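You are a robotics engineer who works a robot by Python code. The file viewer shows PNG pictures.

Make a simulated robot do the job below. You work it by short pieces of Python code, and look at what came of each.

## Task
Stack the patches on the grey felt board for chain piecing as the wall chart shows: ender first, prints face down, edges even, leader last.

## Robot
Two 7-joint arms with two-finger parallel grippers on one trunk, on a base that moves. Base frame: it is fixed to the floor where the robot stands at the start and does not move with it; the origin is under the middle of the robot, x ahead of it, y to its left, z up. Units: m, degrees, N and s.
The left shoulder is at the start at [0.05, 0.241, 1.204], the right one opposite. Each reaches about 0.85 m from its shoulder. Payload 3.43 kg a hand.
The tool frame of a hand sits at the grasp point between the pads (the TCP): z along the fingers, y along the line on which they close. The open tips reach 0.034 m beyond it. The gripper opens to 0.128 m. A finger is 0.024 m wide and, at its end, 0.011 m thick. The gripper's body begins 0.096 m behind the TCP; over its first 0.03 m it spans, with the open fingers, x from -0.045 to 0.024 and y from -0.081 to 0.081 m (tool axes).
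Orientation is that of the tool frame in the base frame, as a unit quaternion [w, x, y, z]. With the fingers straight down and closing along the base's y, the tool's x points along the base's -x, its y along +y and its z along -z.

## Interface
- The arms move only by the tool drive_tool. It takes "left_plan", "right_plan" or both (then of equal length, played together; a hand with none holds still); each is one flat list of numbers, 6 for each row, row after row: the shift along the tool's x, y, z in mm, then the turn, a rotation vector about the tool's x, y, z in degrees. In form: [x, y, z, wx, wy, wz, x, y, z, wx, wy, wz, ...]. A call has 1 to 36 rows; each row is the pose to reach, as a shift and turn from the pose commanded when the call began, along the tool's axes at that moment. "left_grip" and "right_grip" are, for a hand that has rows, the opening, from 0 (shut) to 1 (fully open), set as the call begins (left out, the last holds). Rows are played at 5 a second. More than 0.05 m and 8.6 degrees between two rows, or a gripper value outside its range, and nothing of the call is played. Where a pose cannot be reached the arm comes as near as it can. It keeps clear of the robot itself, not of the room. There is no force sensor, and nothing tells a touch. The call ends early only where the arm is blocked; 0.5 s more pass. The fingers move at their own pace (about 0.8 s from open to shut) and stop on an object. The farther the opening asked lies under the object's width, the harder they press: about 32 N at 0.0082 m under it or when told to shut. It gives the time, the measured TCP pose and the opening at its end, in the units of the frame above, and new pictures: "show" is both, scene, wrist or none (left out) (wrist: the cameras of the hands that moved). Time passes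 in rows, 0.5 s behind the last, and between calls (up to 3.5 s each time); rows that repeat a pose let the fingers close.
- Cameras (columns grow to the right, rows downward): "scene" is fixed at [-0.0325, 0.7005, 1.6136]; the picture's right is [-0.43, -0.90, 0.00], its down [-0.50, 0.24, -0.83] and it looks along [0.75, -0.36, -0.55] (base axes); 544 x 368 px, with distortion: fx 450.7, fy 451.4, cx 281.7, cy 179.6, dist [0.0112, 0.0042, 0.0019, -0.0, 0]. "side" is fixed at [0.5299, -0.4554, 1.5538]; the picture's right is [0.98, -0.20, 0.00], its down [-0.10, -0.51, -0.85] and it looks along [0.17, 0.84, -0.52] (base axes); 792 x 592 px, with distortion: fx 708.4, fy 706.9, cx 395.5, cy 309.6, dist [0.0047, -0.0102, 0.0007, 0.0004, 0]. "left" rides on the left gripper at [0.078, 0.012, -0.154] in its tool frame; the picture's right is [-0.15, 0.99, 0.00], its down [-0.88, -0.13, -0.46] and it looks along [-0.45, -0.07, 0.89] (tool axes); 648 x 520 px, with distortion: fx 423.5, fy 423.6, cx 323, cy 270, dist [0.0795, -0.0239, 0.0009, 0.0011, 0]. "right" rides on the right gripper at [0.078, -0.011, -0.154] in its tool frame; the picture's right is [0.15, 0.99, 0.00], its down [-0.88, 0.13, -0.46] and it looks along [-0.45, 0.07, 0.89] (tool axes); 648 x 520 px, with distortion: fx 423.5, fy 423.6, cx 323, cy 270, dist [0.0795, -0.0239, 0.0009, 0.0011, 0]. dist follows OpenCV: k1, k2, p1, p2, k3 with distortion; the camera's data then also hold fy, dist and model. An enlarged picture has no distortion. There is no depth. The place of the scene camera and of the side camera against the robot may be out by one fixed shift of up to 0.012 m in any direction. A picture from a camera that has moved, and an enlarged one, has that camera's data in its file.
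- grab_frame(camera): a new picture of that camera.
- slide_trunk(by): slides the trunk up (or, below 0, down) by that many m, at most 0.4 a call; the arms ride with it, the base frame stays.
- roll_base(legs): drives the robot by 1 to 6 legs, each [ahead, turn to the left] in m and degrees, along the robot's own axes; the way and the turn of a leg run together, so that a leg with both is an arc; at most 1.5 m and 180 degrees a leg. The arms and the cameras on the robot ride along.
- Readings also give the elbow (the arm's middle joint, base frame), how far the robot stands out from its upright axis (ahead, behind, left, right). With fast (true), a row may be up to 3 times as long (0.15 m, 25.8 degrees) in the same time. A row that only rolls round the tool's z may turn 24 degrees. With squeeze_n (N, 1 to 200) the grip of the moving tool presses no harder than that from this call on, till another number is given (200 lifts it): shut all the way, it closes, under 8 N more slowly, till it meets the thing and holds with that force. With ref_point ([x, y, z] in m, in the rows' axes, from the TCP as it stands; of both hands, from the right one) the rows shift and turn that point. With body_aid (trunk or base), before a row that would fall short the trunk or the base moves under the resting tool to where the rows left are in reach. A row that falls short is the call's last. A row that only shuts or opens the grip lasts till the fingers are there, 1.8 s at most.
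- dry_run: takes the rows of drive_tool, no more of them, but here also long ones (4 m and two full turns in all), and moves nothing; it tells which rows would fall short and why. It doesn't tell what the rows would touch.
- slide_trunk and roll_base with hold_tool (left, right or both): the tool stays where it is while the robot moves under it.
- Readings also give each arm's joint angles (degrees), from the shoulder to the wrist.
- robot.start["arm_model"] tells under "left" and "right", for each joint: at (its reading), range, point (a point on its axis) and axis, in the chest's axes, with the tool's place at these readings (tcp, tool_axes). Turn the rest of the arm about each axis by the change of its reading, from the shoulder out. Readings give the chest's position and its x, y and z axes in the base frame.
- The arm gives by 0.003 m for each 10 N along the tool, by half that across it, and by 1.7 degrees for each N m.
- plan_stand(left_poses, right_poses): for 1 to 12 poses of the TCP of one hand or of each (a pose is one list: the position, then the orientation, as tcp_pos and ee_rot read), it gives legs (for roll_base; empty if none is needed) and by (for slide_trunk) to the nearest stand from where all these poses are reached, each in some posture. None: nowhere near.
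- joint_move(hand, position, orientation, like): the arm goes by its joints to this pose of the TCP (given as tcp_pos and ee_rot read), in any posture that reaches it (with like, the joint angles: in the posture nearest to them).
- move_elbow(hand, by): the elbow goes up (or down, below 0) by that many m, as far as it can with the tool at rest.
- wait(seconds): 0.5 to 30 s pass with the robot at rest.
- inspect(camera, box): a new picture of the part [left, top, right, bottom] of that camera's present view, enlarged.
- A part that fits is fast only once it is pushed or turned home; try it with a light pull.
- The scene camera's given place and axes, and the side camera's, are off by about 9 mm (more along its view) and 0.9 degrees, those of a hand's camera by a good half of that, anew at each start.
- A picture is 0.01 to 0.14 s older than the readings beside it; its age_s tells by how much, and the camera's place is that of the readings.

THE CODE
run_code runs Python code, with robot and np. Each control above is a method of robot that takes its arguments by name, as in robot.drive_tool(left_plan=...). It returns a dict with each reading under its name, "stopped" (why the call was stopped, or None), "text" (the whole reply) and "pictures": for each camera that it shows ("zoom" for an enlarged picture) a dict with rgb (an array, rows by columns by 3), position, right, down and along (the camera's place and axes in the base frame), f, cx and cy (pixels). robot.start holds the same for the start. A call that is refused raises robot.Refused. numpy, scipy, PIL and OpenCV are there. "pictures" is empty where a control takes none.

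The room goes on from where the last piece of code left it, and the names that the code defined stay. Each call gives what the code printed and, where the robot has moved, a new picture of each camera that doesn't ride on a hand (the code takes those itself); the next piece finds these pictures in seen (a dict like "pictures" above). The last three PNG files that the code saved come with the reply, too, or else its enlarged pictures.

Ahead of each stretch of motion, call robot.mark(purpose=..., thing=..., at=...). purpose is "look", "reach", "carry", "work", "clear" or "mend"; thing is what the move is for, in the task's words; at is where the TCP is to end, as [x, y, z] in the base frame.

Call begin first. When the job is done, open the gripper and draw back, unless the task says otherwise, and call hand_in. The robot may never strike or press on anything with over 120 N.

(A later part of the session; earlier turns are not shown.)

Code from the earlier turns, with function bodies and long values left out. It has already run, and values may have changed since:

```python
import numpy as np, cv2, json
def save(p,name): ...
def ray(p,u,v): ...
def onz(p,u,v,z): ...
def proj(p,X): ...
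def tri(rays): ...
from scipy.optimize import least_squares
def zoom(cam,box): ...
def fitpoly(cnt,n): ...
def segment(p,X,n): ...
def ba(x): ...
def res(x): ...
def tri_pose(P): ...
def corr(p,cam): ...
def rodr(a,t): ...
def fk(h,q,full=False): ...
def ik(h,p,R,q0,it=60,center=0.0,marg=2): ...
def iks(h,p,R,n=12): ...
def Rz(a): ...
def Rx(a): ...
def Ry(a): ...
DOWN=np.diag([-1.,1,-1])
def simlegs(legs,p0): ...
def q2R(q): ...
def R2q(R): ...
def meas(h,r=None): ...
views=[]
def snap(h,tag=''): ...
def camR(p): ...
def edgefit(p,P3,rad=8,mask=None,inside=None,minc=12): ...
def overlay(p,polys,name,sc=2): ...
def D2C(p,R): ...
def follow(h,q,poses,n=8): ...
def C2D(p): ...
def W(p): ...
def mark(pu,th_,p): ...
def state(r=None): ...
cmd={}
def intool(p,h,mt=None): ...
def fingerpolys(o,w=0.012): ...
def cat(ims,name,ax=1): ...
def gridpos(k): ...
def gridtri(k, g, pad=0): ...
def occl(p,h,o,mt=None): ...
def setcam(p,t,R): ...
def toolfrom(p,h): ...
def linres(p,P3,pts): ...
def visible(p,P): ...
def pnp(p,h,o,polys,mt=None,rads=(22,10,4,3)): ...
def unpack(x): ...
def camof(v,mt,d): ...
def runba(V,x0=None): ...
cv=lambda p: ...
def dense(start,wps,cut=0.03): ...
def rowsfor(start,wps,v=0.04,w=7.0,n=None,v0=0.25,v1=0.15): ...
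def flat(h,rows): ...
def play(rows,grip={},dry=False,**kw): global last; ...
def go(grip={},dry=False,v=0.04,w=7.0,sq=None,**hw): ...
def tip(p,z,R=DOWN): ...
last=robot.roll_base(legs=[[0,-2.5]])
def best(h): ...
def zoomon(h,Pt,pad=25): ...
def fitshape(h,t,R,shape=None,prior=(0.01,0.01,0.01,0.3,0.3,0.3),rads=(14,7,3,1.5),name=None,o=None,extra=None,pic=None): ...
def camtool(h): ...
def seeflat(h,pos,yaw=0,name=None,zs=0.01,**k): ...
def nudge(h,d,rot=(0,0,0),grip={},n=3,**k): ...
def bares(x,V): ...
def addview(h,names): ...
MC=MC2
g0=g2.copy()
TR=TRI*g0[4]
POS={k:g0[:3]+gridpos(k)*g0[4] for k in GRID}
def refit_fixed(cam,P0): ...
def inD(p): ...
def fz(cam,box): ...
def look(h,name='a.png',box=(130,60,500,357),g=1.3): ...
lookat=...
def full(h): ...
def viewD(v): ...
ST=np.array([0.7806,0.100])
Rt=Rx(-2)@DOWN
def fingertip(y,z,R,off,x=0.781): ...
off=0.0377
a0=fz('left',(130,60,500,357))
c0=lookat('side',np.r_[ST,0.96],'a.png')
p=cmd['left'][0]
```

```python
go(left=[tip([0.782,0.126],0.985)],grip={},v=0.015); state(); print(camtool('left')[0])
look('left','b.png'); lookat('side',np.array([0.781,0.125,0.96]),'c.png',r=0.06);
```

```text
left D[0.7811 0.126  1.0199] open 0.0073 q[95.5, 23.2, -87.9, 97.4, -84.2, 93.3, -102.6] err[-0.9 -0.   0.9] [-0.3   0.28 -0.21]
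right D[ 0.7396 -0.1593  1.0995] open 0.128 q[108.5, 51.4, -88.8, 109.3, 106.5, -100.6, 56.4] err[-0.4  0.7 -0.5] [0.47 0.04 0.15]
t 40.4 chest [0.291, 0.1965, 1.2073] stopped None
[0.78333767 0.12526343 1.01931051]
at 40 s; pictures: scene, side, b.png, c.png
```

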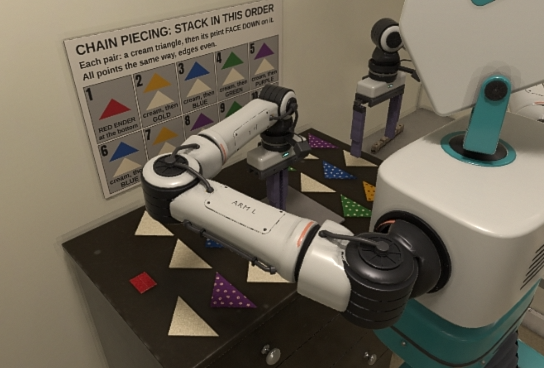

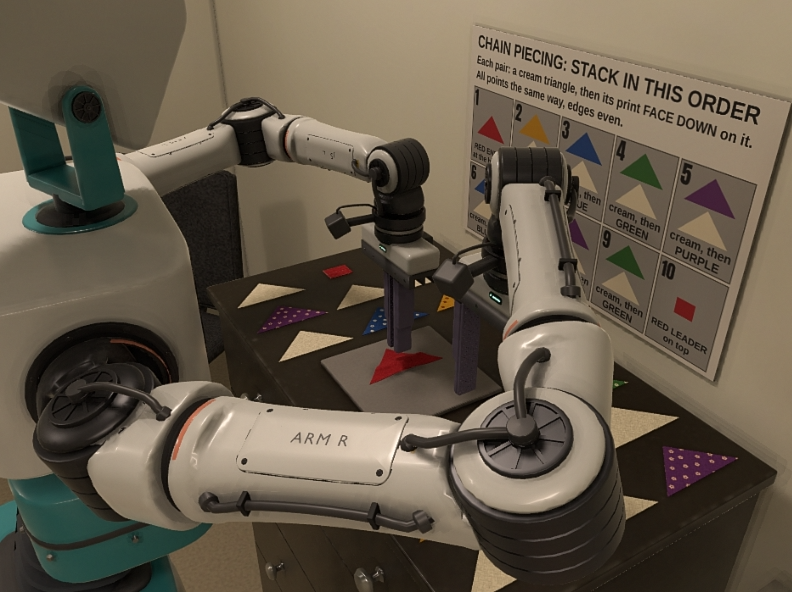

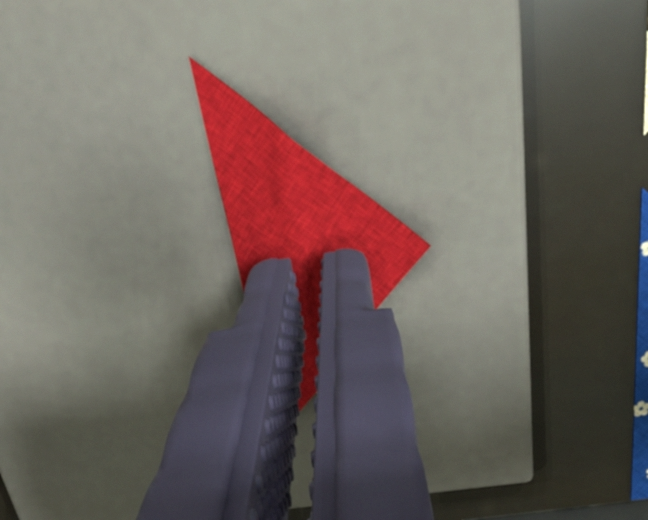

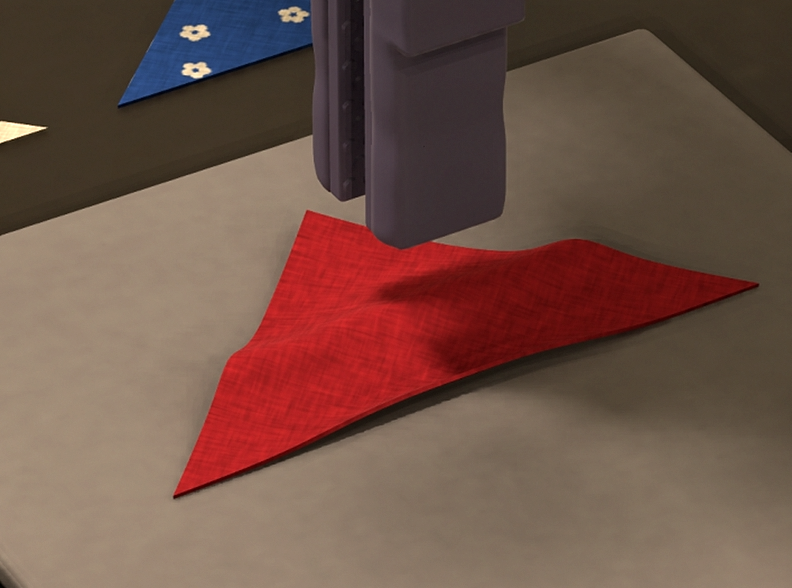

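```python
def pat(h,xy,z,R=DOWN,up=0.014,grip={},hover=None):
    rows=rowsfor(cmd[h],[(*tip(xy,hover or z+up,R),0.006),tip(xy,z,R)],v=0.02); rows+=[rows[-1]]+[tip(xy,z+up*0.4,R),tip(xy,z+up,R)]
    return rows
def seq(h,fns):
    keep=cmd[h]; rows=[]
    for f in fns:
        rows+=f(); cmd[h]=rows[-1]
    cmd[h]=keep; return rows
mark('mend','red ender',[0.782,0.13,0.99])
play({'left':seq('left',[lambda:pat('left',[0.749,0.122],0.954),lambda:pat('left',[0.815,0.122],0.954)])})
play({'left':seq('left',[lambda:rowsfor(cmd['left'],[tip([0.782,0.131],0.972)],n=4),lambda:pat('left',[0.782,0.131],0.954,up=0.03,hover=0.965)])},grip={'left':0.036}); state()
look('left','b.png'); lookat('side',np.array([0.781,0.125,0.96]),'c.png',r=0.06);
seeflat('left',np.array([0.782,0.132,0.956]),name='a.png')
```

```text
left D[0.7821 0.1306 1.0192] open 0.0357 q[96.1, 24.1, -88.1, 98.1, -83.6, 93.3, -102.8] err[ 0.1 -0.4  1.2] [-0.3   0.28 -0.21]
right D[ 0.7396 -0.1593  1.0994] open 0.128 q[108.9, 51.3, -88.5, 108.9, 106.8, -101.0, 56.4] err[-0.4  0.7 -0.6] [ 0.23 -0.04  0.26]
t 47.1 chest [0.2908, 0.1964, 1.2013] stopped None
 in tool [-1.1  0.7 63.3] D [0.7833 0.1302 0.9549] yaw 0.32 [18, 20, 30] 0.15 | tool-cmd [ 0.3 -1.   0.2] [-0.39  0.15 -0.02]
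at 47 s; pictures: scene, side, b.png, c.png, a.png
```

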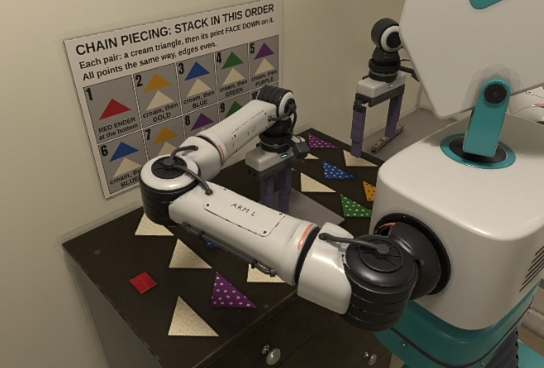

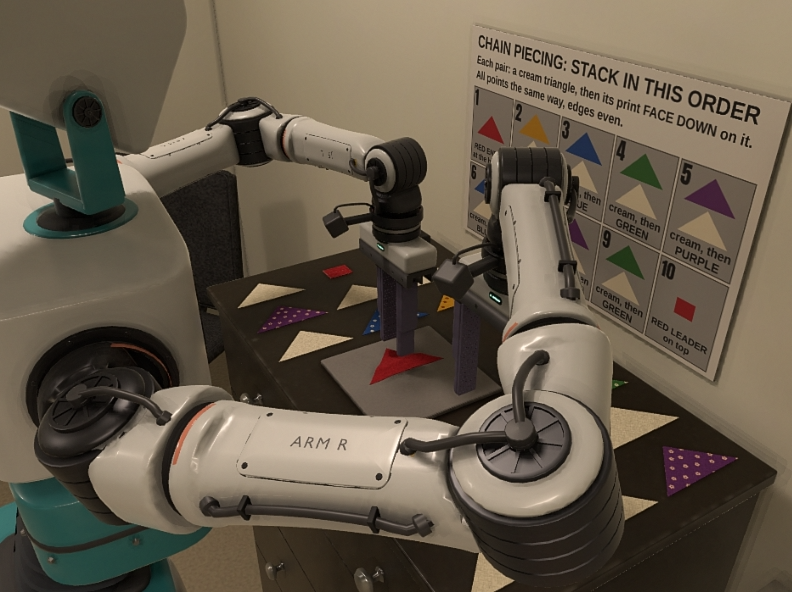

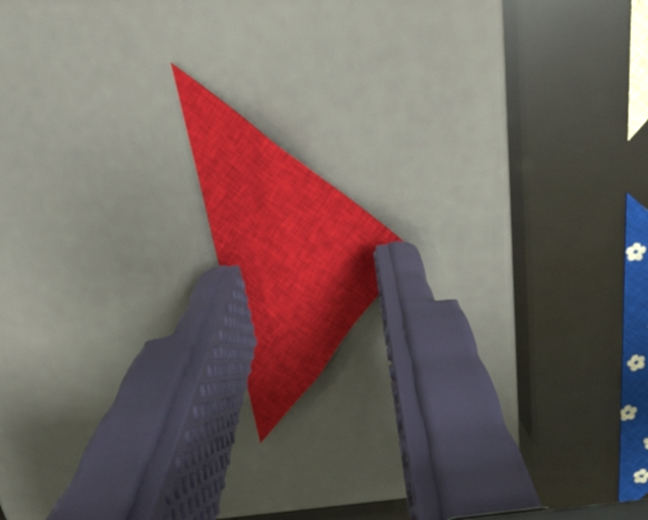

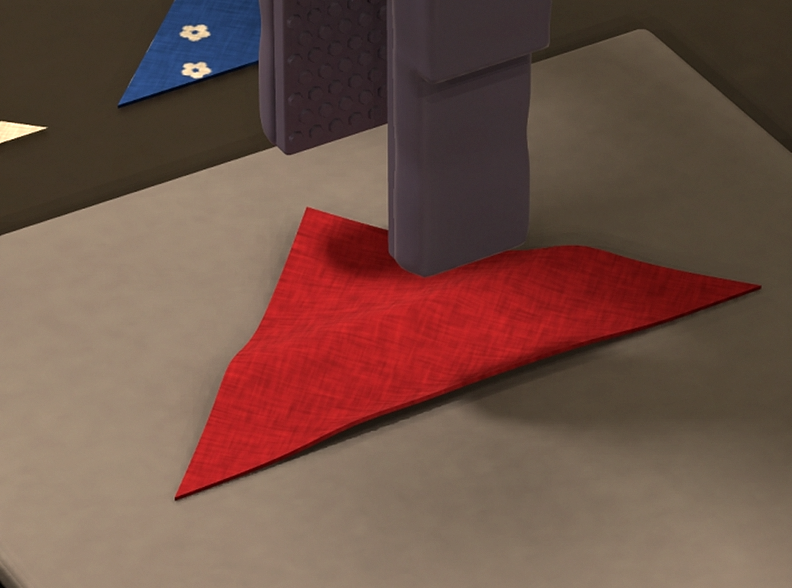

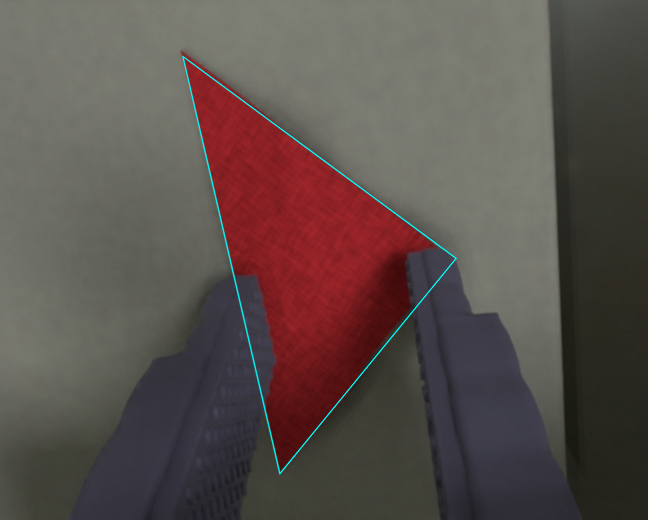

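```python
pr=full('right'); overlay(pr,[np.array([[0.613,-0.292,0.947],[1.06,-0.292,0.947],[1.06,0.487,0.947],[0.613,0.487,0.947]])[[0,1]]],'a.png',1)
for uv in[(125,5),(130,90),(136,180),(144,330)]: print('R',onz(pr,*uv,0.946).round(4))
v=viewD(views[4])
for uv in[(432,5),(434,100),(437,230),(440,320)]: print('L',onz(v,*uv,0.946).round(4))
v=viewD(views[5]) if 'p' in views[5] else None
for uv in[(455,5),(455,100),(454,230)]: print('L low',onz(v,*uv,0.946).round(4))
look('right','b.png',(60,0,260,160),1.6); look('side','c.png',(700,430,792,500),2.0);
```

```text
R [ 0.6583 -0.2933  0.946 ]
R [ 0.7068 -0.2941  0.946 ]
R [ 0.769  -0.2942  0.946 ]
R [ 0.9066 -0.2943  0.946 ]
L [0.8242 0.5075 0.946 ]
L [0.878  0.5076 0.946 ]
L [0.9728 0.5073 0.946 ]
L [1.0574 0.5069 0.946 ]
L low [0.8984 0.5068 0.946 ]
L low [0.9332 0.5071 0.946 ]
L low [0.9942 0.5066 0.946 ]
at 47 s; pictures: a.png, b.png, c.png
```

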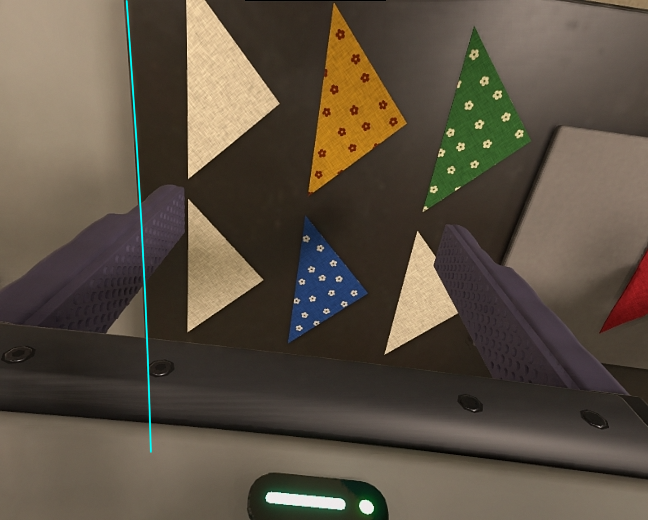

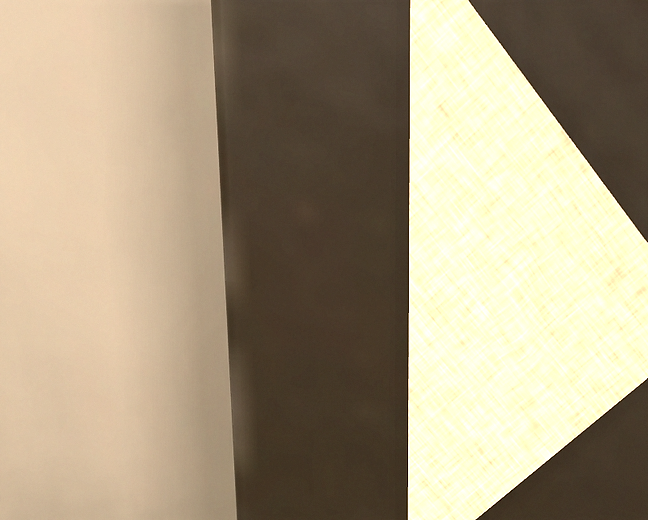

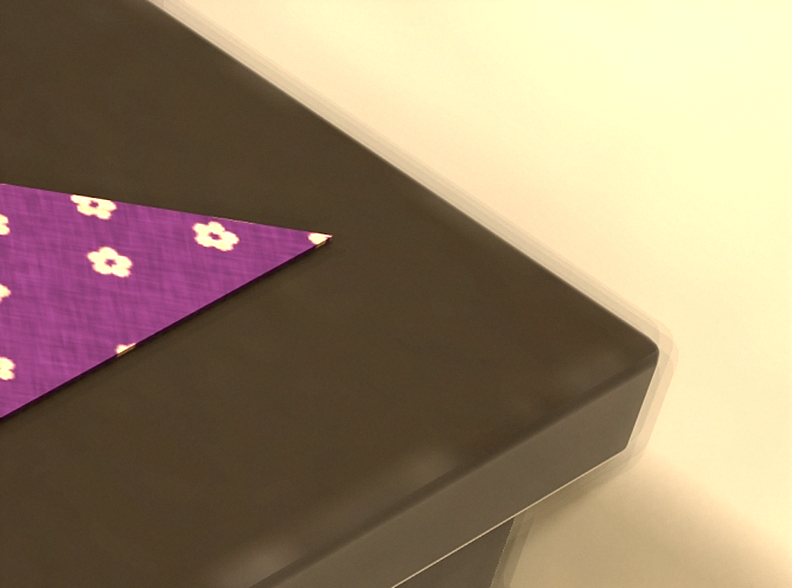

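```python
YR=-0.294; YL=0.507; HH=TR[2,1]; ZC=0.9475
def edgepose(xy,z,R,off): return (np.array([xy[0],xy[1],z])-R@np.array([0,off,0.034]),R)
k='c8'; px=POS[k][0]; py=POS[k][1]-HH+0.0155
mark('reach','cream triangle',[px,py-0.015,0.982])
wl=[tip([0.775,0.16],1.01),tip([0.76,0.28],1.05)]; wr=[edgepose([px,py],0.99,DOWN,0.015),edgepose([px,py],0.962,DOWN,0.015)]
go(left=wl,right=wr,grip={'right':0.030,'left':0.030},sq=200); state()
seeflat('right',POS[k],name='a.png'); look('left','b.png',(0,0,648,520),1.0);
```

```text
left D[0.7591 0.2807 1.0848] open 0.0296 q[101.2, 50.2, -82.1, 111.1, -76.8, 102.4, -114.3] err[-0.9  0.7  0.8] [-0.45  0.08 -0.21]
right D[ 0.6992 -0.2541  0.9955] open 0.0296 q[98.0, 72.9, -93.9, 120.2, 94.1, -92.0, 44.2] err[ 1.5 -0.  -0.5] [0.15 0.21 0.02]
t 49.2 chest [0.2911, 0.196, 1.205] stopped None
 in tool [ 0.8 32.6 45.9] D [ 0.6994 -0.2242  0.9495] yaw -0.04 [40, 14, 40] 0.02 | tool-cmd [ 2.5 -2.8 -0.7] [ 0.16  0.1  -0.09]
at 49 s; pictures: scene, side, a.png, b.png
```

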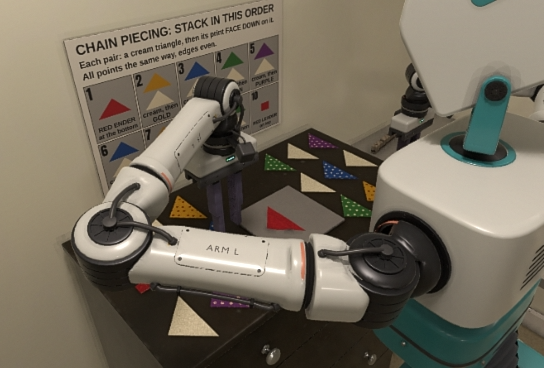

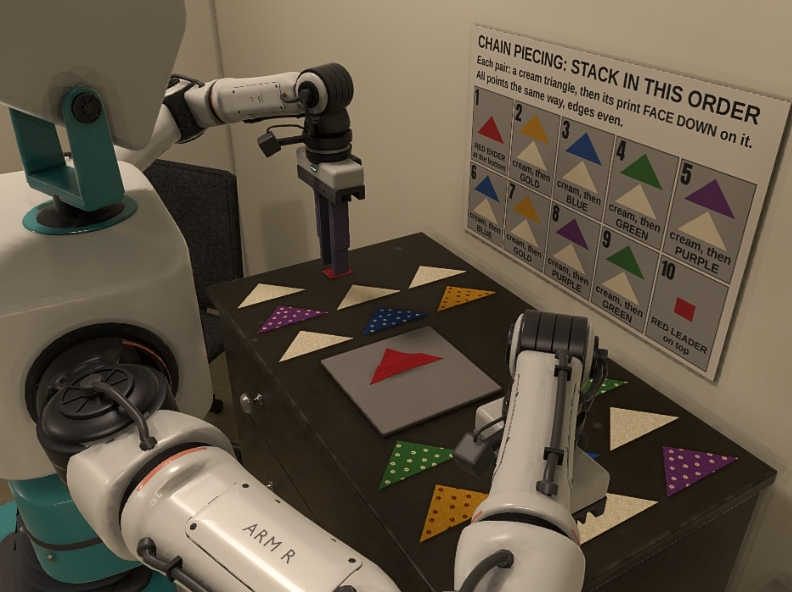

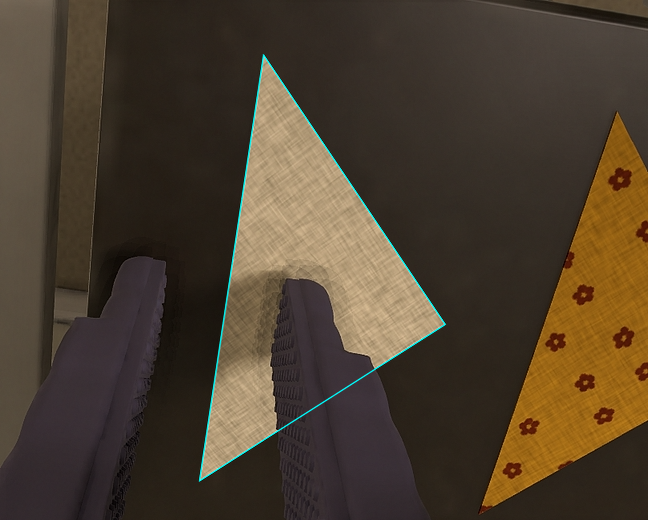

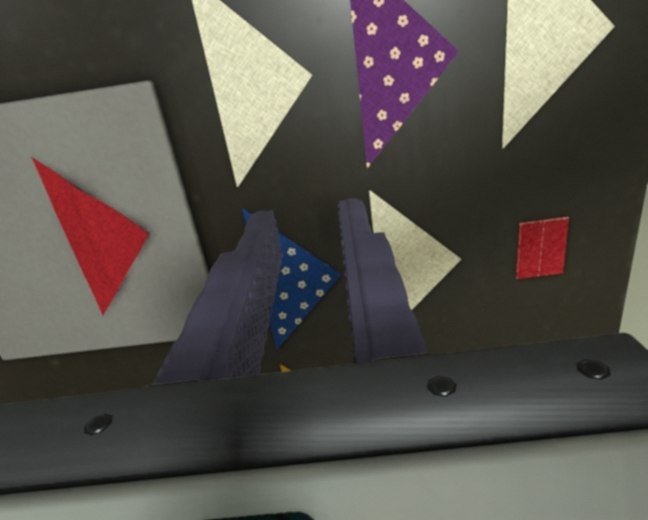

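```python
def delta(h,k,name=None):
    X,yaw,p,R=seeflat(h,POS[k],name=name); t=R.T@(X-p)
    d=cmd[h][0]+cmd[h][1]@t-POS[k]; print(' cmd = real +',(d*1e3).round(1)); return d
def TL(a,roll=0): return Rx(a)@DOWN@Rz(roll)     # a>0: fingers point to +y
print(TL(45)[:,2])
dR=delta('right','c8'); dR[2]-=0.0
def slide_rows(h,p0,xe,d,roll=0,o=0.030,zc=0.9478,depth=0.0155,via=None):
    s=1 if h=='right' else -1; ye=(YR if s>0 else YL)+d[1]; z=zc+d[2]; off=s*o/2*(1 if roll==0 else -1); p0=np.array(p0[:2])+d[:2]; xe=xe+d[0]
    rows=rowsfor(cmd[h],[edgepose(p0,z,TL(-s*1.5,roll),off)],v=0.008); rows.append(rows[-1])
    y1=ye+s*0.024; y2=ye+s*0.003
    pts=[p0]+[np.array(v)+d[:2] for v in(via or [])]+[np.array([xe,y1])]
    A=rowsfor(rows[-1],[edgepose(q,z,TL(-s*1.5,roll),off) for q in pts[1:]],v=0.02,v0=0.3,v1=0.5)
    Bq=[edgepose([xe,y1+(y2-y1)*min(1,(i+1)/5)**0.8],z+0.0005,TL(s*45*f,roll),off) for i,f in enumerate([0.04,0.14,0.28,0.44,0.6,0.75,0.88,0.96,1.0])]
    T=np.array([xe,ye,z+0.0030]); R=TL(s*45,roll)
    Cq=rowsfor(Bq[-1],[(T-R[:,2]*0.034,R)],v=0.008)
    return rows+A+Bq,Cq
A,Cq=slide_rows('right',[px,py],px,dR)
t=play({'right':A+Cq},dry=True)
if 'short' not in t:
    mark('work','cream triangle',A[-1][0])
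    play({'right':A}); state(); look('right','a.png'); lookat('side',np.array([px,YR,0.95]),'b.png')
```

```text
[ 0.          0.70710678 -0.70710678]
 in tool [ 0.8 32.6 45.9] D [ 0.6994 -0.2242  0.9495] yaw -0.04 [40, 14, 40] 0.02 | tool-cmd [ 2.5 -2.8 -0.7] [ 0.16  0.1  -0.09]
 cmd = real + [-0.8  2.   1.8]
24 rows: every row is in reach
left D[0.7591 0.2802 1.0849] open 0.0296 q[101.2, 50.1, -82.1, 111.0, -76.8, 102.4, -114.2] err[-0.9  0.2  0.9] [-0.43  0.19 -0.09]
right D[ 0.698  -0.3236  0.9654] open 0.0302 q[82.8, 85.0, -95.8, 86.7, 135.9, -81.9, -10.1] err[1.1 0.1 1.8] [ 0.14  0.17 -0.03]
t 53.3 chest [0.291, 0.1958, 1.205] stopped None
at 53 s; pictures: scene, side, a.png, b.png
```

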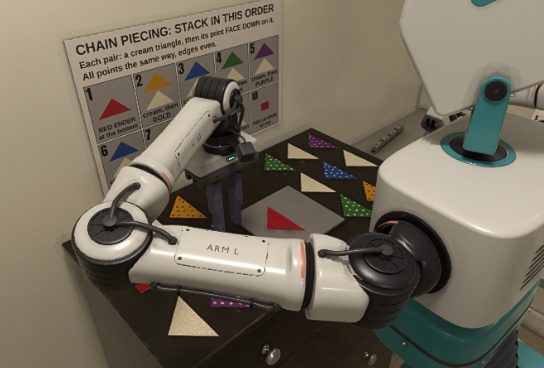

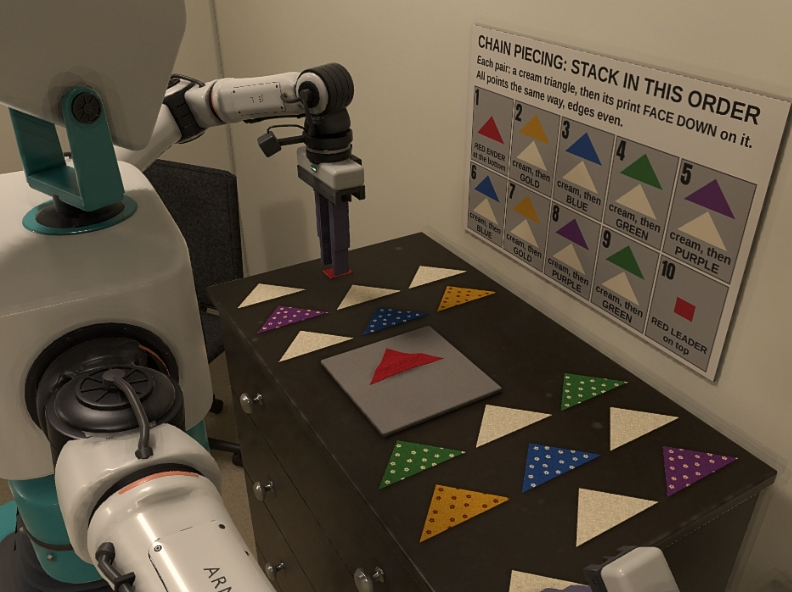

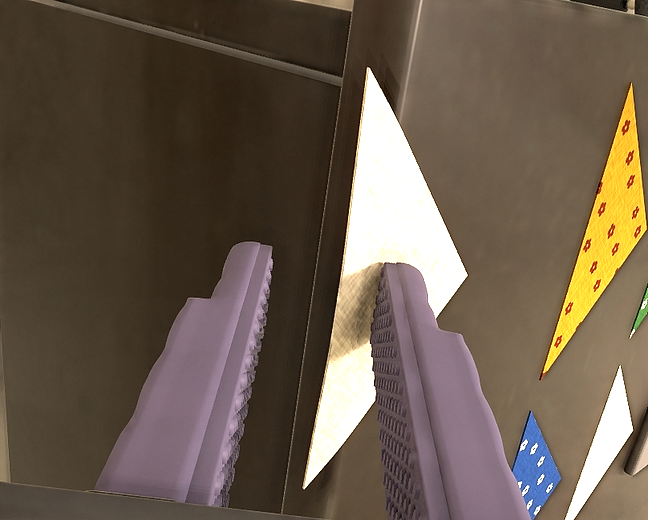

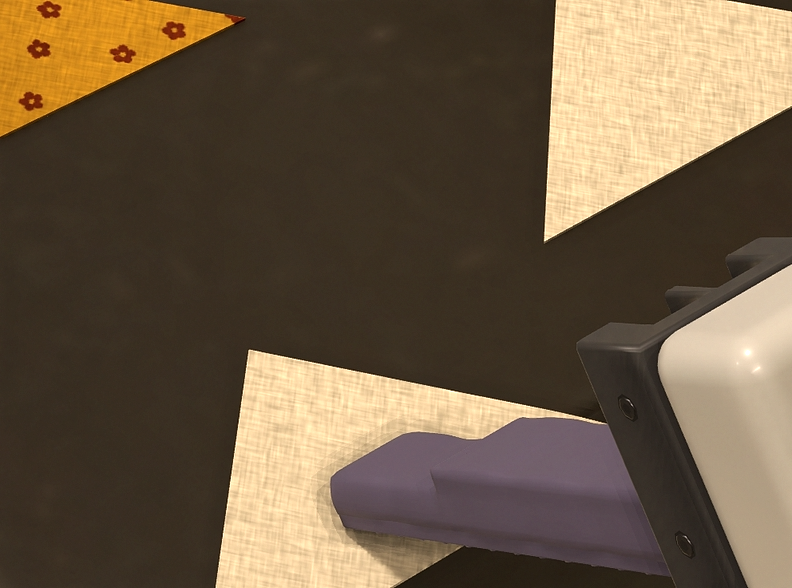

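```python
X,yaw,p,R=seeflat('right',np.array([px,YR-0.0125+HH,g0[2]]),zs=0.002); print('overhang',YR-(X[1]-HH))
play({'right':Cq}); look('right','a.png',g=1)
play({'right':[cmd['right']]},grip={'right':0.0},squeeze_n=12); state()
look('right','b.png',g=1); lookat('side',np.array([px,YR,0.95]),'c.png');
```

```text
in tool [ 0.5 25.1 44.8] D [ 0.6995 -0.2745  0.9503] yaw 0.1 [29, 13, 39] 0.13 | tool-cmd [ 3.1 -0.3  0.5] [0.27 0.13 0.02]
overhang 0.011648124493928769
left D[0.7592 0.2803 1.0849] open 0.0296 q[101.2, 50.1, -82.1, 111.0, -76.8, 102.4, -114.2] err[-0.8  0.3  0.9] [-0.43  0.19 -0.09]
right D[ 0.6991 -0.3175  0.9767] open 0.0015 q[83.9, 85.6, -94.5, 88.8, 135.1, -82.5, -7.4] err[ 2.2 -1.4  0. ] [-0.12  0.17  0.07]
t 57.0 chest [0.2911, 0.1959, 1.205] stopped None
at 57 s; pictures: scene, side, a.png, b.png, c.png
```

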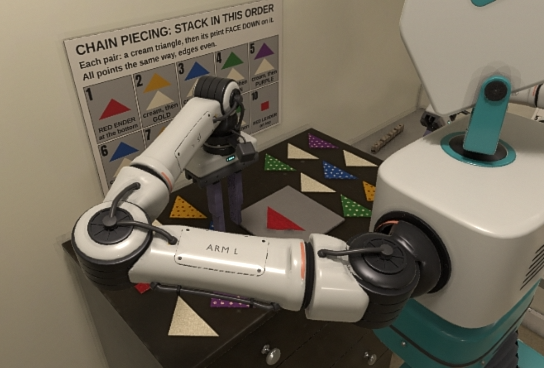

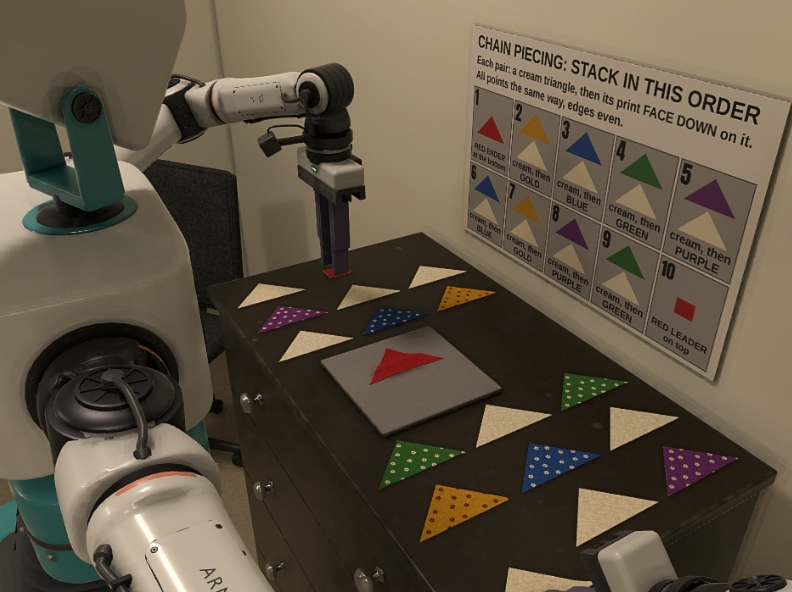

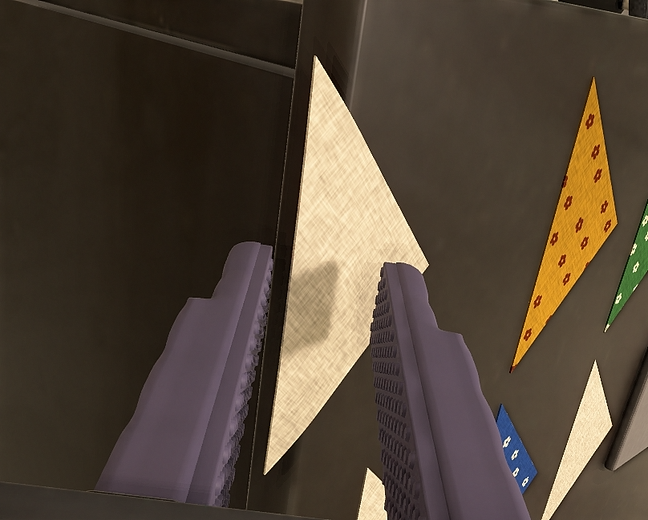

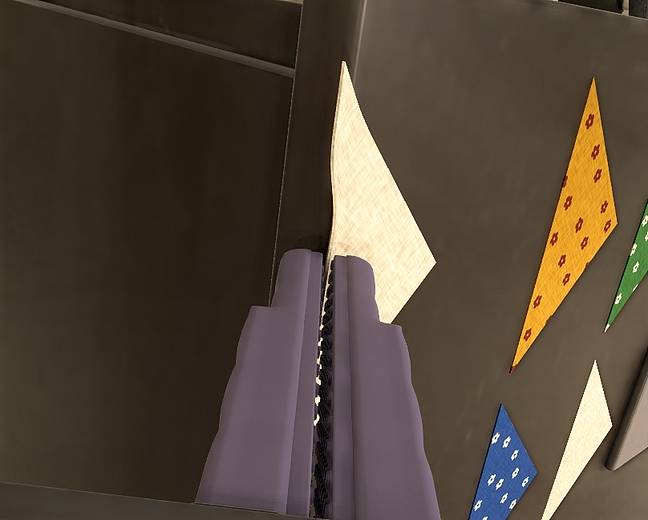

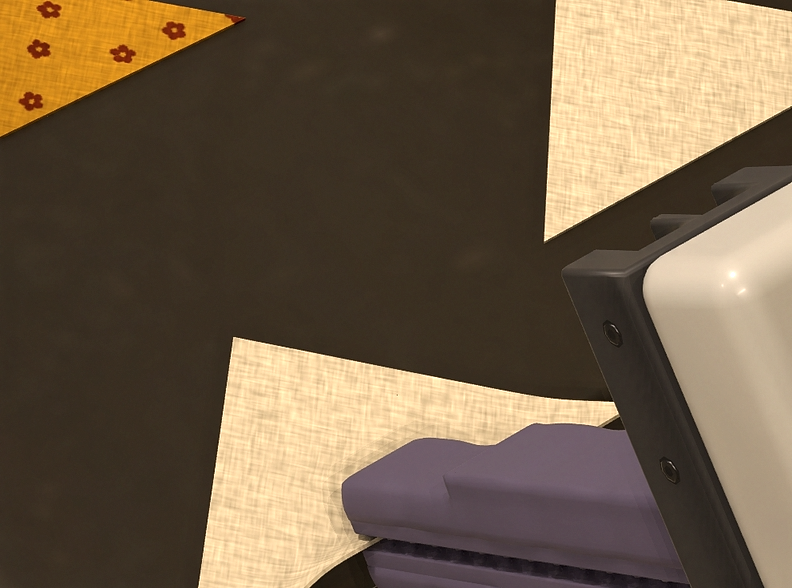

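```python
def fit3(cams,P0,rads=(5,3,1.5),zs=0.004):
    P=np.array(P0,float); x=np.zeros(9)
    for rad in rads:
        Es=[]
        for q,m in cams:
            dist=(P.mean(0)-q['position'])@q['along']; sc=q['f']/dist*0.001
            Es.append((q,edgefit(q,P+x.reshape(3,3),rad*sc,mask=None if m is None else (lambda u:m[int(u[1]),int(u[0])])),dist/0.4235))
        s=least_squares(lambda x:np.r_[np.concatenate([linres(q,P+x.reshape(3,3),E)*k/0.4 for q,E,k in Es]),x/np.tile([0.01,0.01,zs],3)],x,loss='cauchy',x_scale=1e-3); x=s.x
    return P+x.reshape(3,3)
def handmask(q,h):
    return cv2.dilate(occl(q,h,last[h+'_opening'],MC[h]),np.ones((7,7)))
c0=np.array([0.7825,0.131,0.957])
ql=lookat('left',c0,'a.png',r=0.08); qs=lookat('side',c0,'b.png'); qc=lookat('scene',c0,'c.png')
P=fit3([(ql,handmask(ql,'left')),(qs,None),(qc,None)],c0+TR); print(P.round(4),tri_pose(P))
for q,n in((ql,'a.png'),(qs,'b.png'),(qc,'c.png')): overlay(q,[P],n,1)
def tp(T,R): return (np.array(T,float)-R[:,2]*0.034,R)
R45=TL(45); wr=[tp([0.705,-0.285,1.02],R45),tp([0.7825,0.02,1.045],R45),tp([0.7825,0.11,1.025],R45)]
t=go(right=wr+[tp([0.7825,0.11,0.966],R45)],dry=True)
```

```text
[[0.7173 0.0979 0.9558]
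 [0.8442 0.0991 0.9564]
 [0.7802 0.1597 0.9572]] {'c': array([0.78059912, 0.11889255]), 'm': array([0.78078934, 0.09846957]), 'apex': array([0.78021867, 0.15973851]), 'ang': np.float64(90.54576489360369), 'hyp': np.float64(0.1269017685557949), 'h': np.float64(0.06127160098686987)}
16 rows: every row is in reach
at 57 s; pictures: scene, side, a.png, b.png, c.png
```

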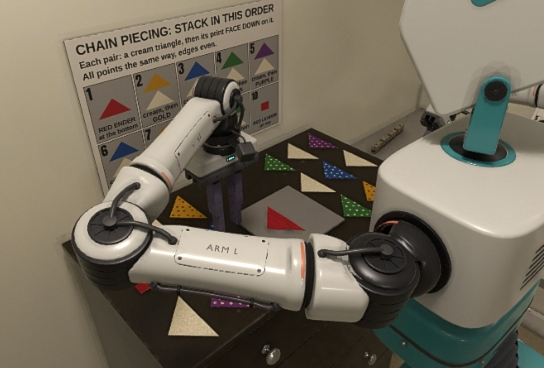

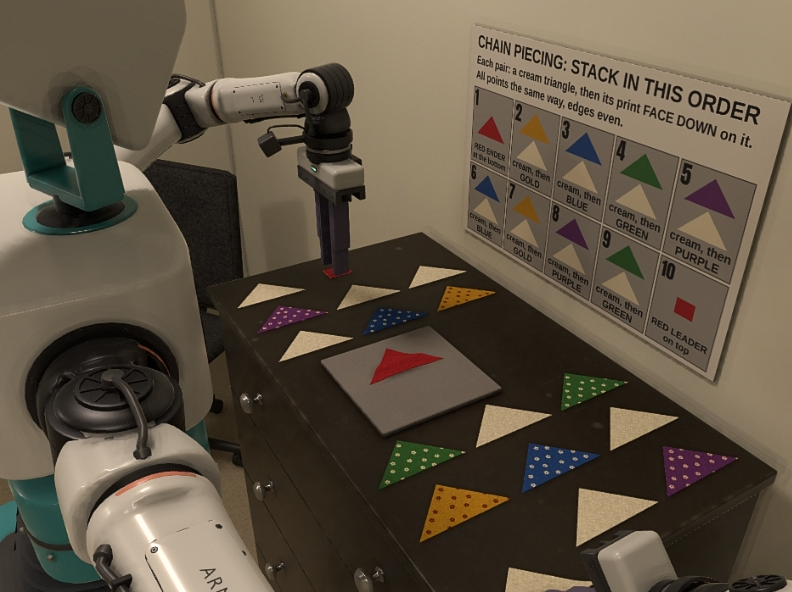

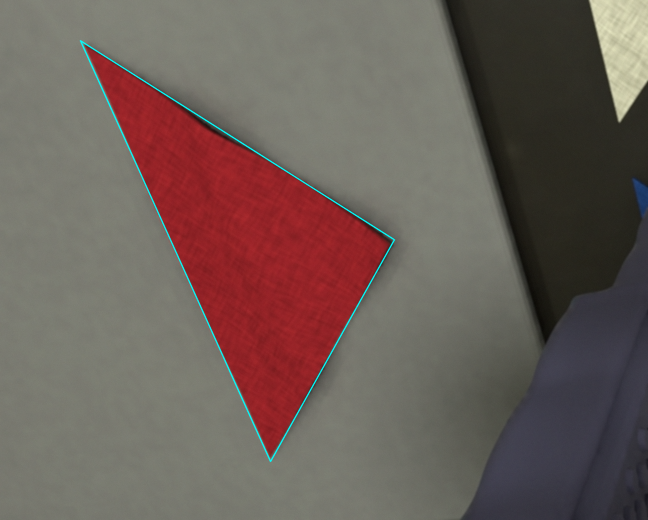

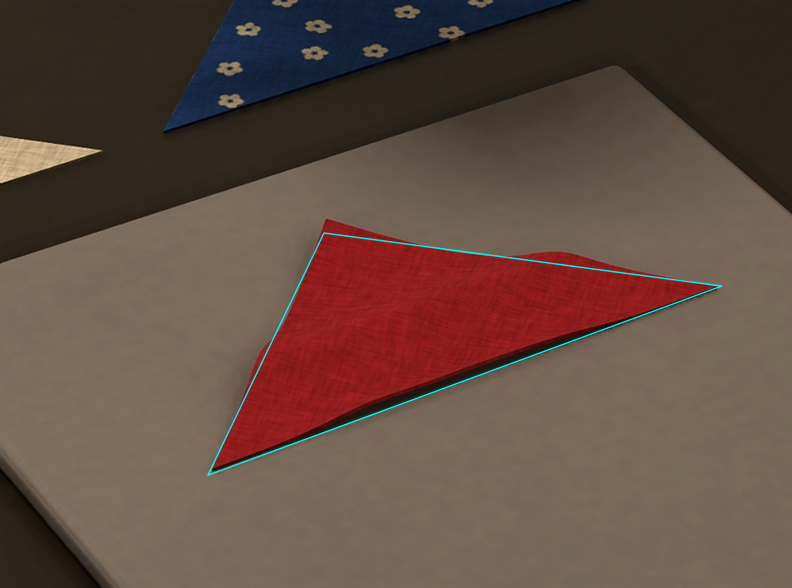

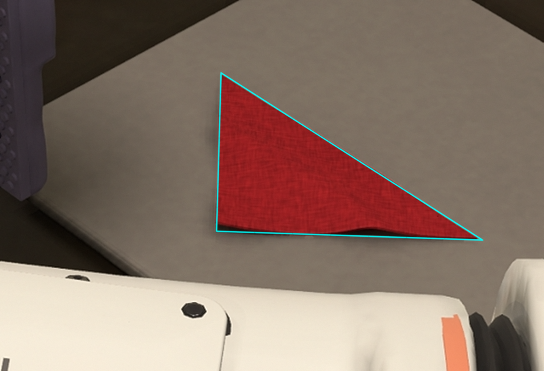

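```python
def tri3(qs_,pts):
    out=[]
    for uvs in pts:
        X,e=tri([ray(q,*uv) for q,uv in zip(qs_,uvs) if uv is not None]); out.append(X); print(X.round(4),(np.array(e)*1e3).round(1))
    return np.array(out)
PE=tri3([ql,qs,qc],[[(82,42),(211,470),(481,238)],[(270,459),(720,286),(222,74)],[(390,241),(326,219),(218,224)]])
mark('carry','cream triangle',[0.781,0.09,0.99])
go(right=[tp([0.705,-0.285,1.02],R45),tp([0.780,0.02,1.04],R45),tp([0.780,0.112,1.02],R45)]); state()
c1_=np.array([0.781,0.13,0.985])
qr=look('right','a.png',g=1); ql=lookat('left',c1_,'b.png',r=0.09,g=1); qc=lookat('scene',c1_,'c.png',g=1)
```

```text
[0.718  0.0982 0.9563] [0.3 0.4 0.3]
[0.8437 0.0991 0.9561] [0.1 0.3 0.2]
[0.78   0.1596 0.9603] [0.6 0.9 0.4]
left D[0.7592 0.2803 1.0848] open 0.0296 q[100.7, 50.2, -82.2, 111.2, -77.2, 102.1, -114.2] err[-0.8  0.3  0.8] [-0.43  0.19 -0.09]
right D[0.7821 0.088  1.0439] open 0.0015 q[96.1, 36.3, -97.3, 102.8, 120.2, -46.9, 51.6] err[ 2.1  0.  -0.1] [-0.01  0.15  0.06]
t 60.4 chest [0.2897, 0.1966, 1.2095] stopped None
at 61 s; pictures: scene, side, a.png, b.png, c.png
```

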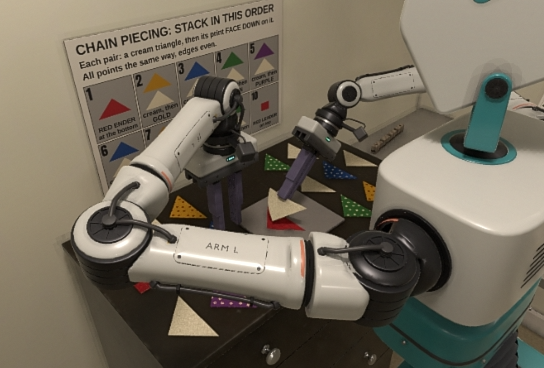

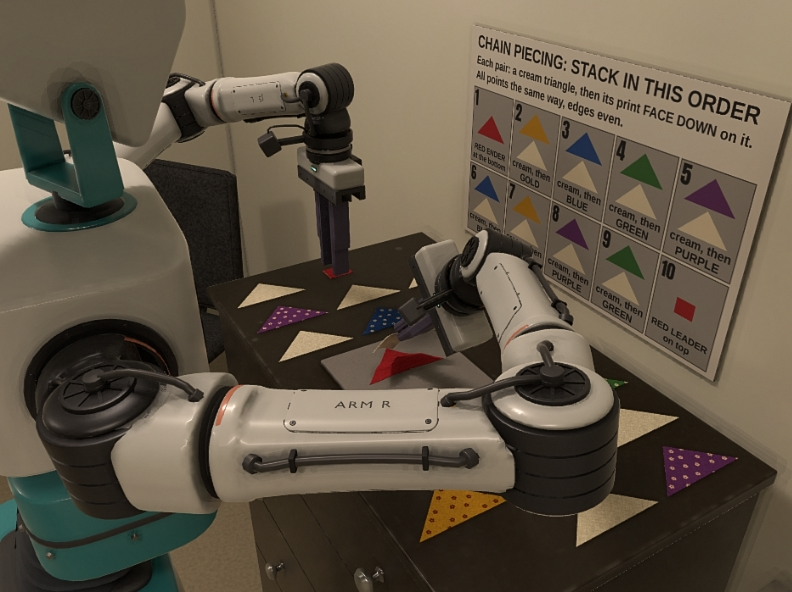

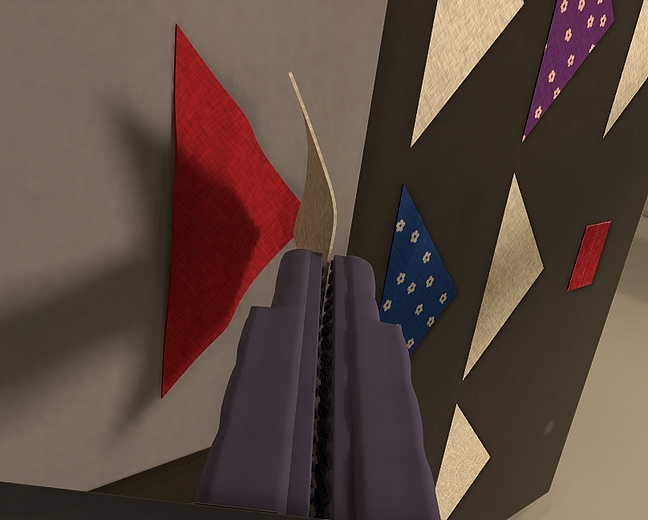

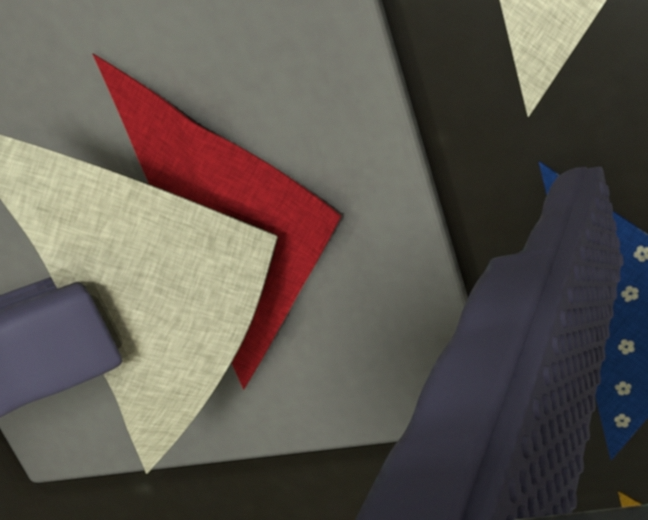

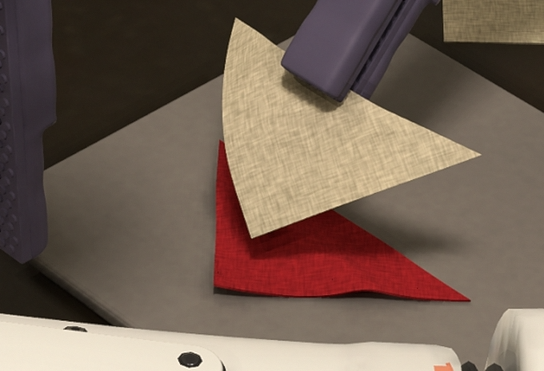

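```python
PH=tri3([ql,qc,qr],[[None,(481,154),(290,73)],[(147,473),(236,17),None],[(277,236),(251,238),None]])
p,R=camtool('right'); T=p+R[:,2]*0.034; print('T',T.round(4),'cmdT',(cmd['right'][0]+cmd['right'][1][:,2]*0.034).round(4)); print(((PH-T)*1e3).round(1)); print(((PH-T)@R*1e3).round(1))
# where the long edge enters the pads
for uv in[(290,45),(358,90)]:
    o,d=ray(qc,*uv); s=((T-o)@R[:,1])/(d@R[:,1]); print(((o+d*s-T)@R*1e3).round(1))
```

```text
[0.7236 0.0928 1.0131] [1.1 1.1]
[0.8389 0.0947 1.01  ] [0.1 0.1]
[0.7804 0.1422 0.9711] [0. 0.]
T [0.7824 0.1111 1.0179] cmdT [0.78  0.112 1.02 ]
[[-58.8 -18.3  -4.9]
 [ 56.5 -16.4  -8. ]
 [ -2.   31.1 -46.8]]
[[ 58.8 -16.5  -9.2]
 [-56.5 -17.1  -6.1]
 [  1.8 -10.9  55.1]]
[-17.4  -0.   -7.7]
[16.2  0.  -6.5]
at 61 s; pictures: none, as the robot has not moved
```

```python
SX,SY=0.781,0.099
dd=np.array([-0.0024,0.0009,0.0015])
def arc(x,ya,za,L,th0,Tend,R,d,s=1,n=8):
    th1=np.degrees(np.arcsin((Tend[1]-za)/L)); pts=[]
    for f in np.linspace(0,1,n):
        a=np.radians(th0+(th1-th0)*f); pts.append(np.array([x,ya-s*L*np.cos(a),za+L*np.sin(a)]))
    e=np.array([x,*Tend])-pts[-1]
    return [(*tp(q+e*f+d,R),0.004) for q,f in zip(pts,np.linspace(0,1,n))]
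wp=arc(0.7823,0.164,0.960,0.0558,56,(0.1085,0.9665),R45,dd)
go(right=wp,v=0.012); state(); print(camtool('right')[0]+camtool('right')[1][:,2]*0.034)
def views3(h,c=None,tgt=None,z=0.958,cams=('scene',)):
    c=np.array([SX,SY+0.028,z]); T_=np.array([SX,SY+HH,z])+TR@Rz(0.4).T; Q={}
    for cam,n in zip(('right','left')+tuple(cams),('a.png','b.png','c.png')):
        Q[cam]=lookat(cam,c,n,r=0.075,g=1)
    return Q
Q=views3('right')
```

```text
left D[0.7592 0.2803 1.0848] open 0.0296 q[100.9, 50.1, -82.1, 111.1, -77.0, 102.3, -114.2] err[-0.8  0.3  0.8] [-0.43  0.19 -0.09]
right D[0.7792 0.0858 0.9931] open 0.0015 q[91.3, 36.3, -100.4, 102.5, 117.4, -42.5, 48.5] err[-0.7  0.5  1.1] [-0.11  0.19  0.32]
t 62.7 chest [0.2918, 0.1953, 1.207] stopped None
[0.78019642 0.10757413 0.9668361 ]
at 63 s; pictures: scene, side, a.png, b.png, c.png
```

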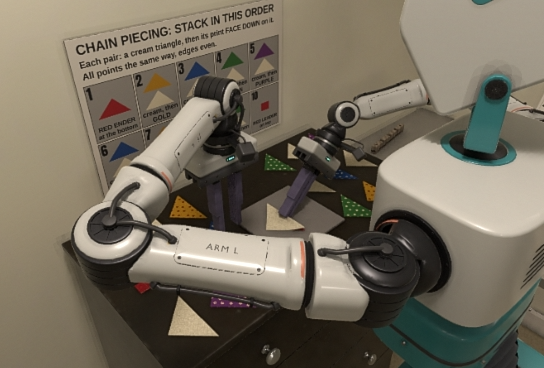

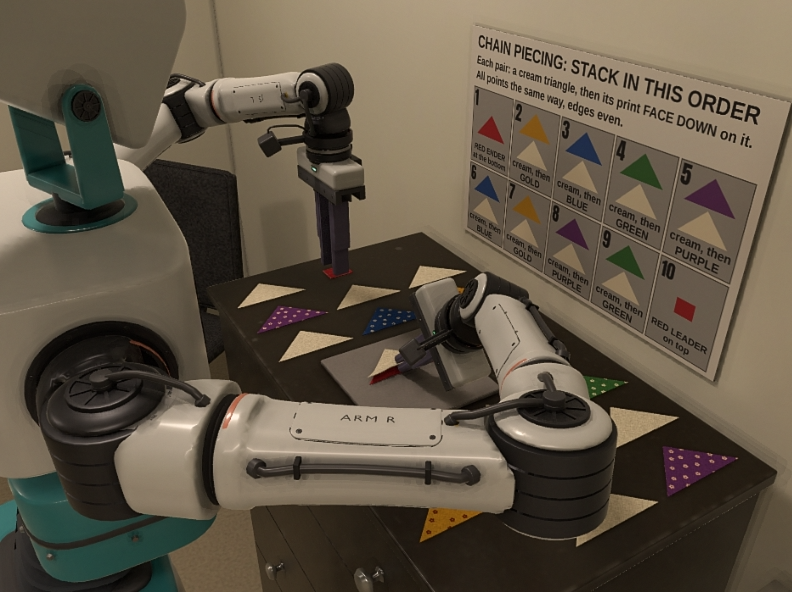

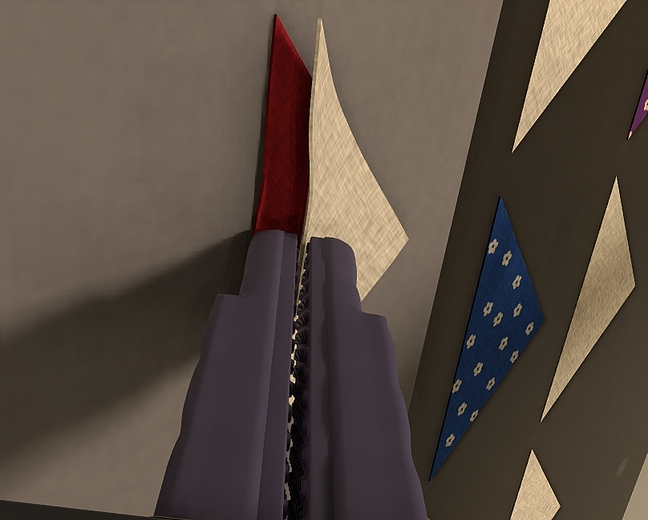

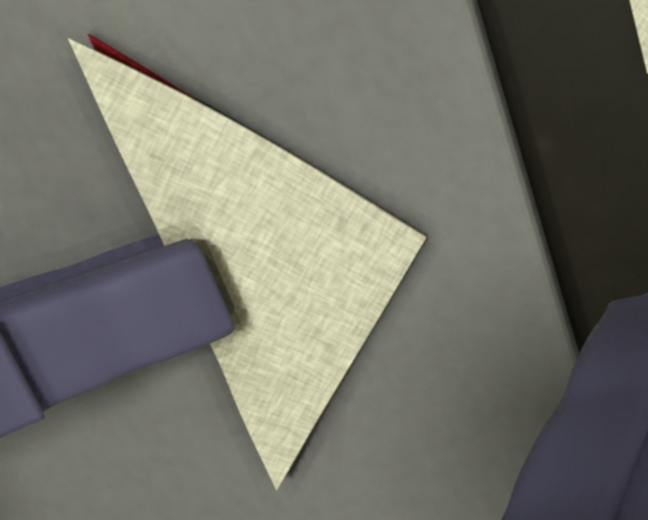

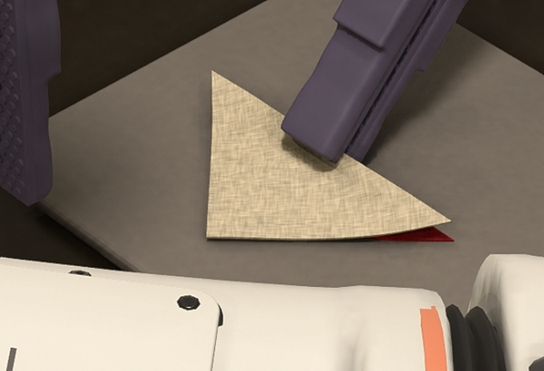

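```python
PH=tri3([Q['left'],Q['scene'],Q['right']],[[(68,38),(451,221),(320,18)],[(277,490),(212,70),None],[(426,237),(207,237),(408,238)],[(89,34),(454,240),(276,15)]])
```

```text
[0.7179 0.1016 0.9675] [0.4 0.1 0.4]
[0.8421 0.1023 0.9669] [0. 0.]
[0.7794 0.1623 0.9579] [0.1 0.1 0.2]
[0.719  0.0989 0.9565] [0.4 0.2 0.6]
at 63 s; pictures: none, as the robot has not moved
```

```python
def curT(h): return cmd[h][0]+cmd[h][1][:,2]*0.034
def release_rows(h,s,o=0.007,d0=(0,0,0)):
    R=cmd[h][1]; T=curT(h)+np.array(d0); a=(o-0.0015)/2*0.707
    T1=T+[0,s*a*0.5,a]
    return [tp(T1,R),tp(T1,R)]+[tp(T1+[0,-s*u,w],R) for u,w in((0.002,0.0008),(0.006,0.0025),(0.011,0.005),(0.018,0.009),(0.026,0.016))]
mark('clear','cream triangle',[0.781,0.06,1.01])
play({'right':release_rows('right',1,d0=(0.0008,-0.0006,0))},grip={'right':0.007},squeeze_n=200); state()
Q=views3('right')
```

```text
left D[0.7592 0.2804 1.0849] open 0.0296 q[101.0, 50.1, -81.9, 111.0, -76.9, 102.5, -114.2] err[-0.8  0.4  0.9] [-0.43  0.19 -0.09]
right D[0.7801 0.059  1.0114] open 0.0077 q[93.3, 40.5, -99.4, 103.8, 120.5, -45.7, 46.0] err[-0.6 -0.7  1.4] [-0.11  0.19  0.32]
t 64.6 chest [0.2918, 0.1957, 1.2071] stopped None
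at 65 s; pictures: scene, side, a.png, b.png, c.png
```

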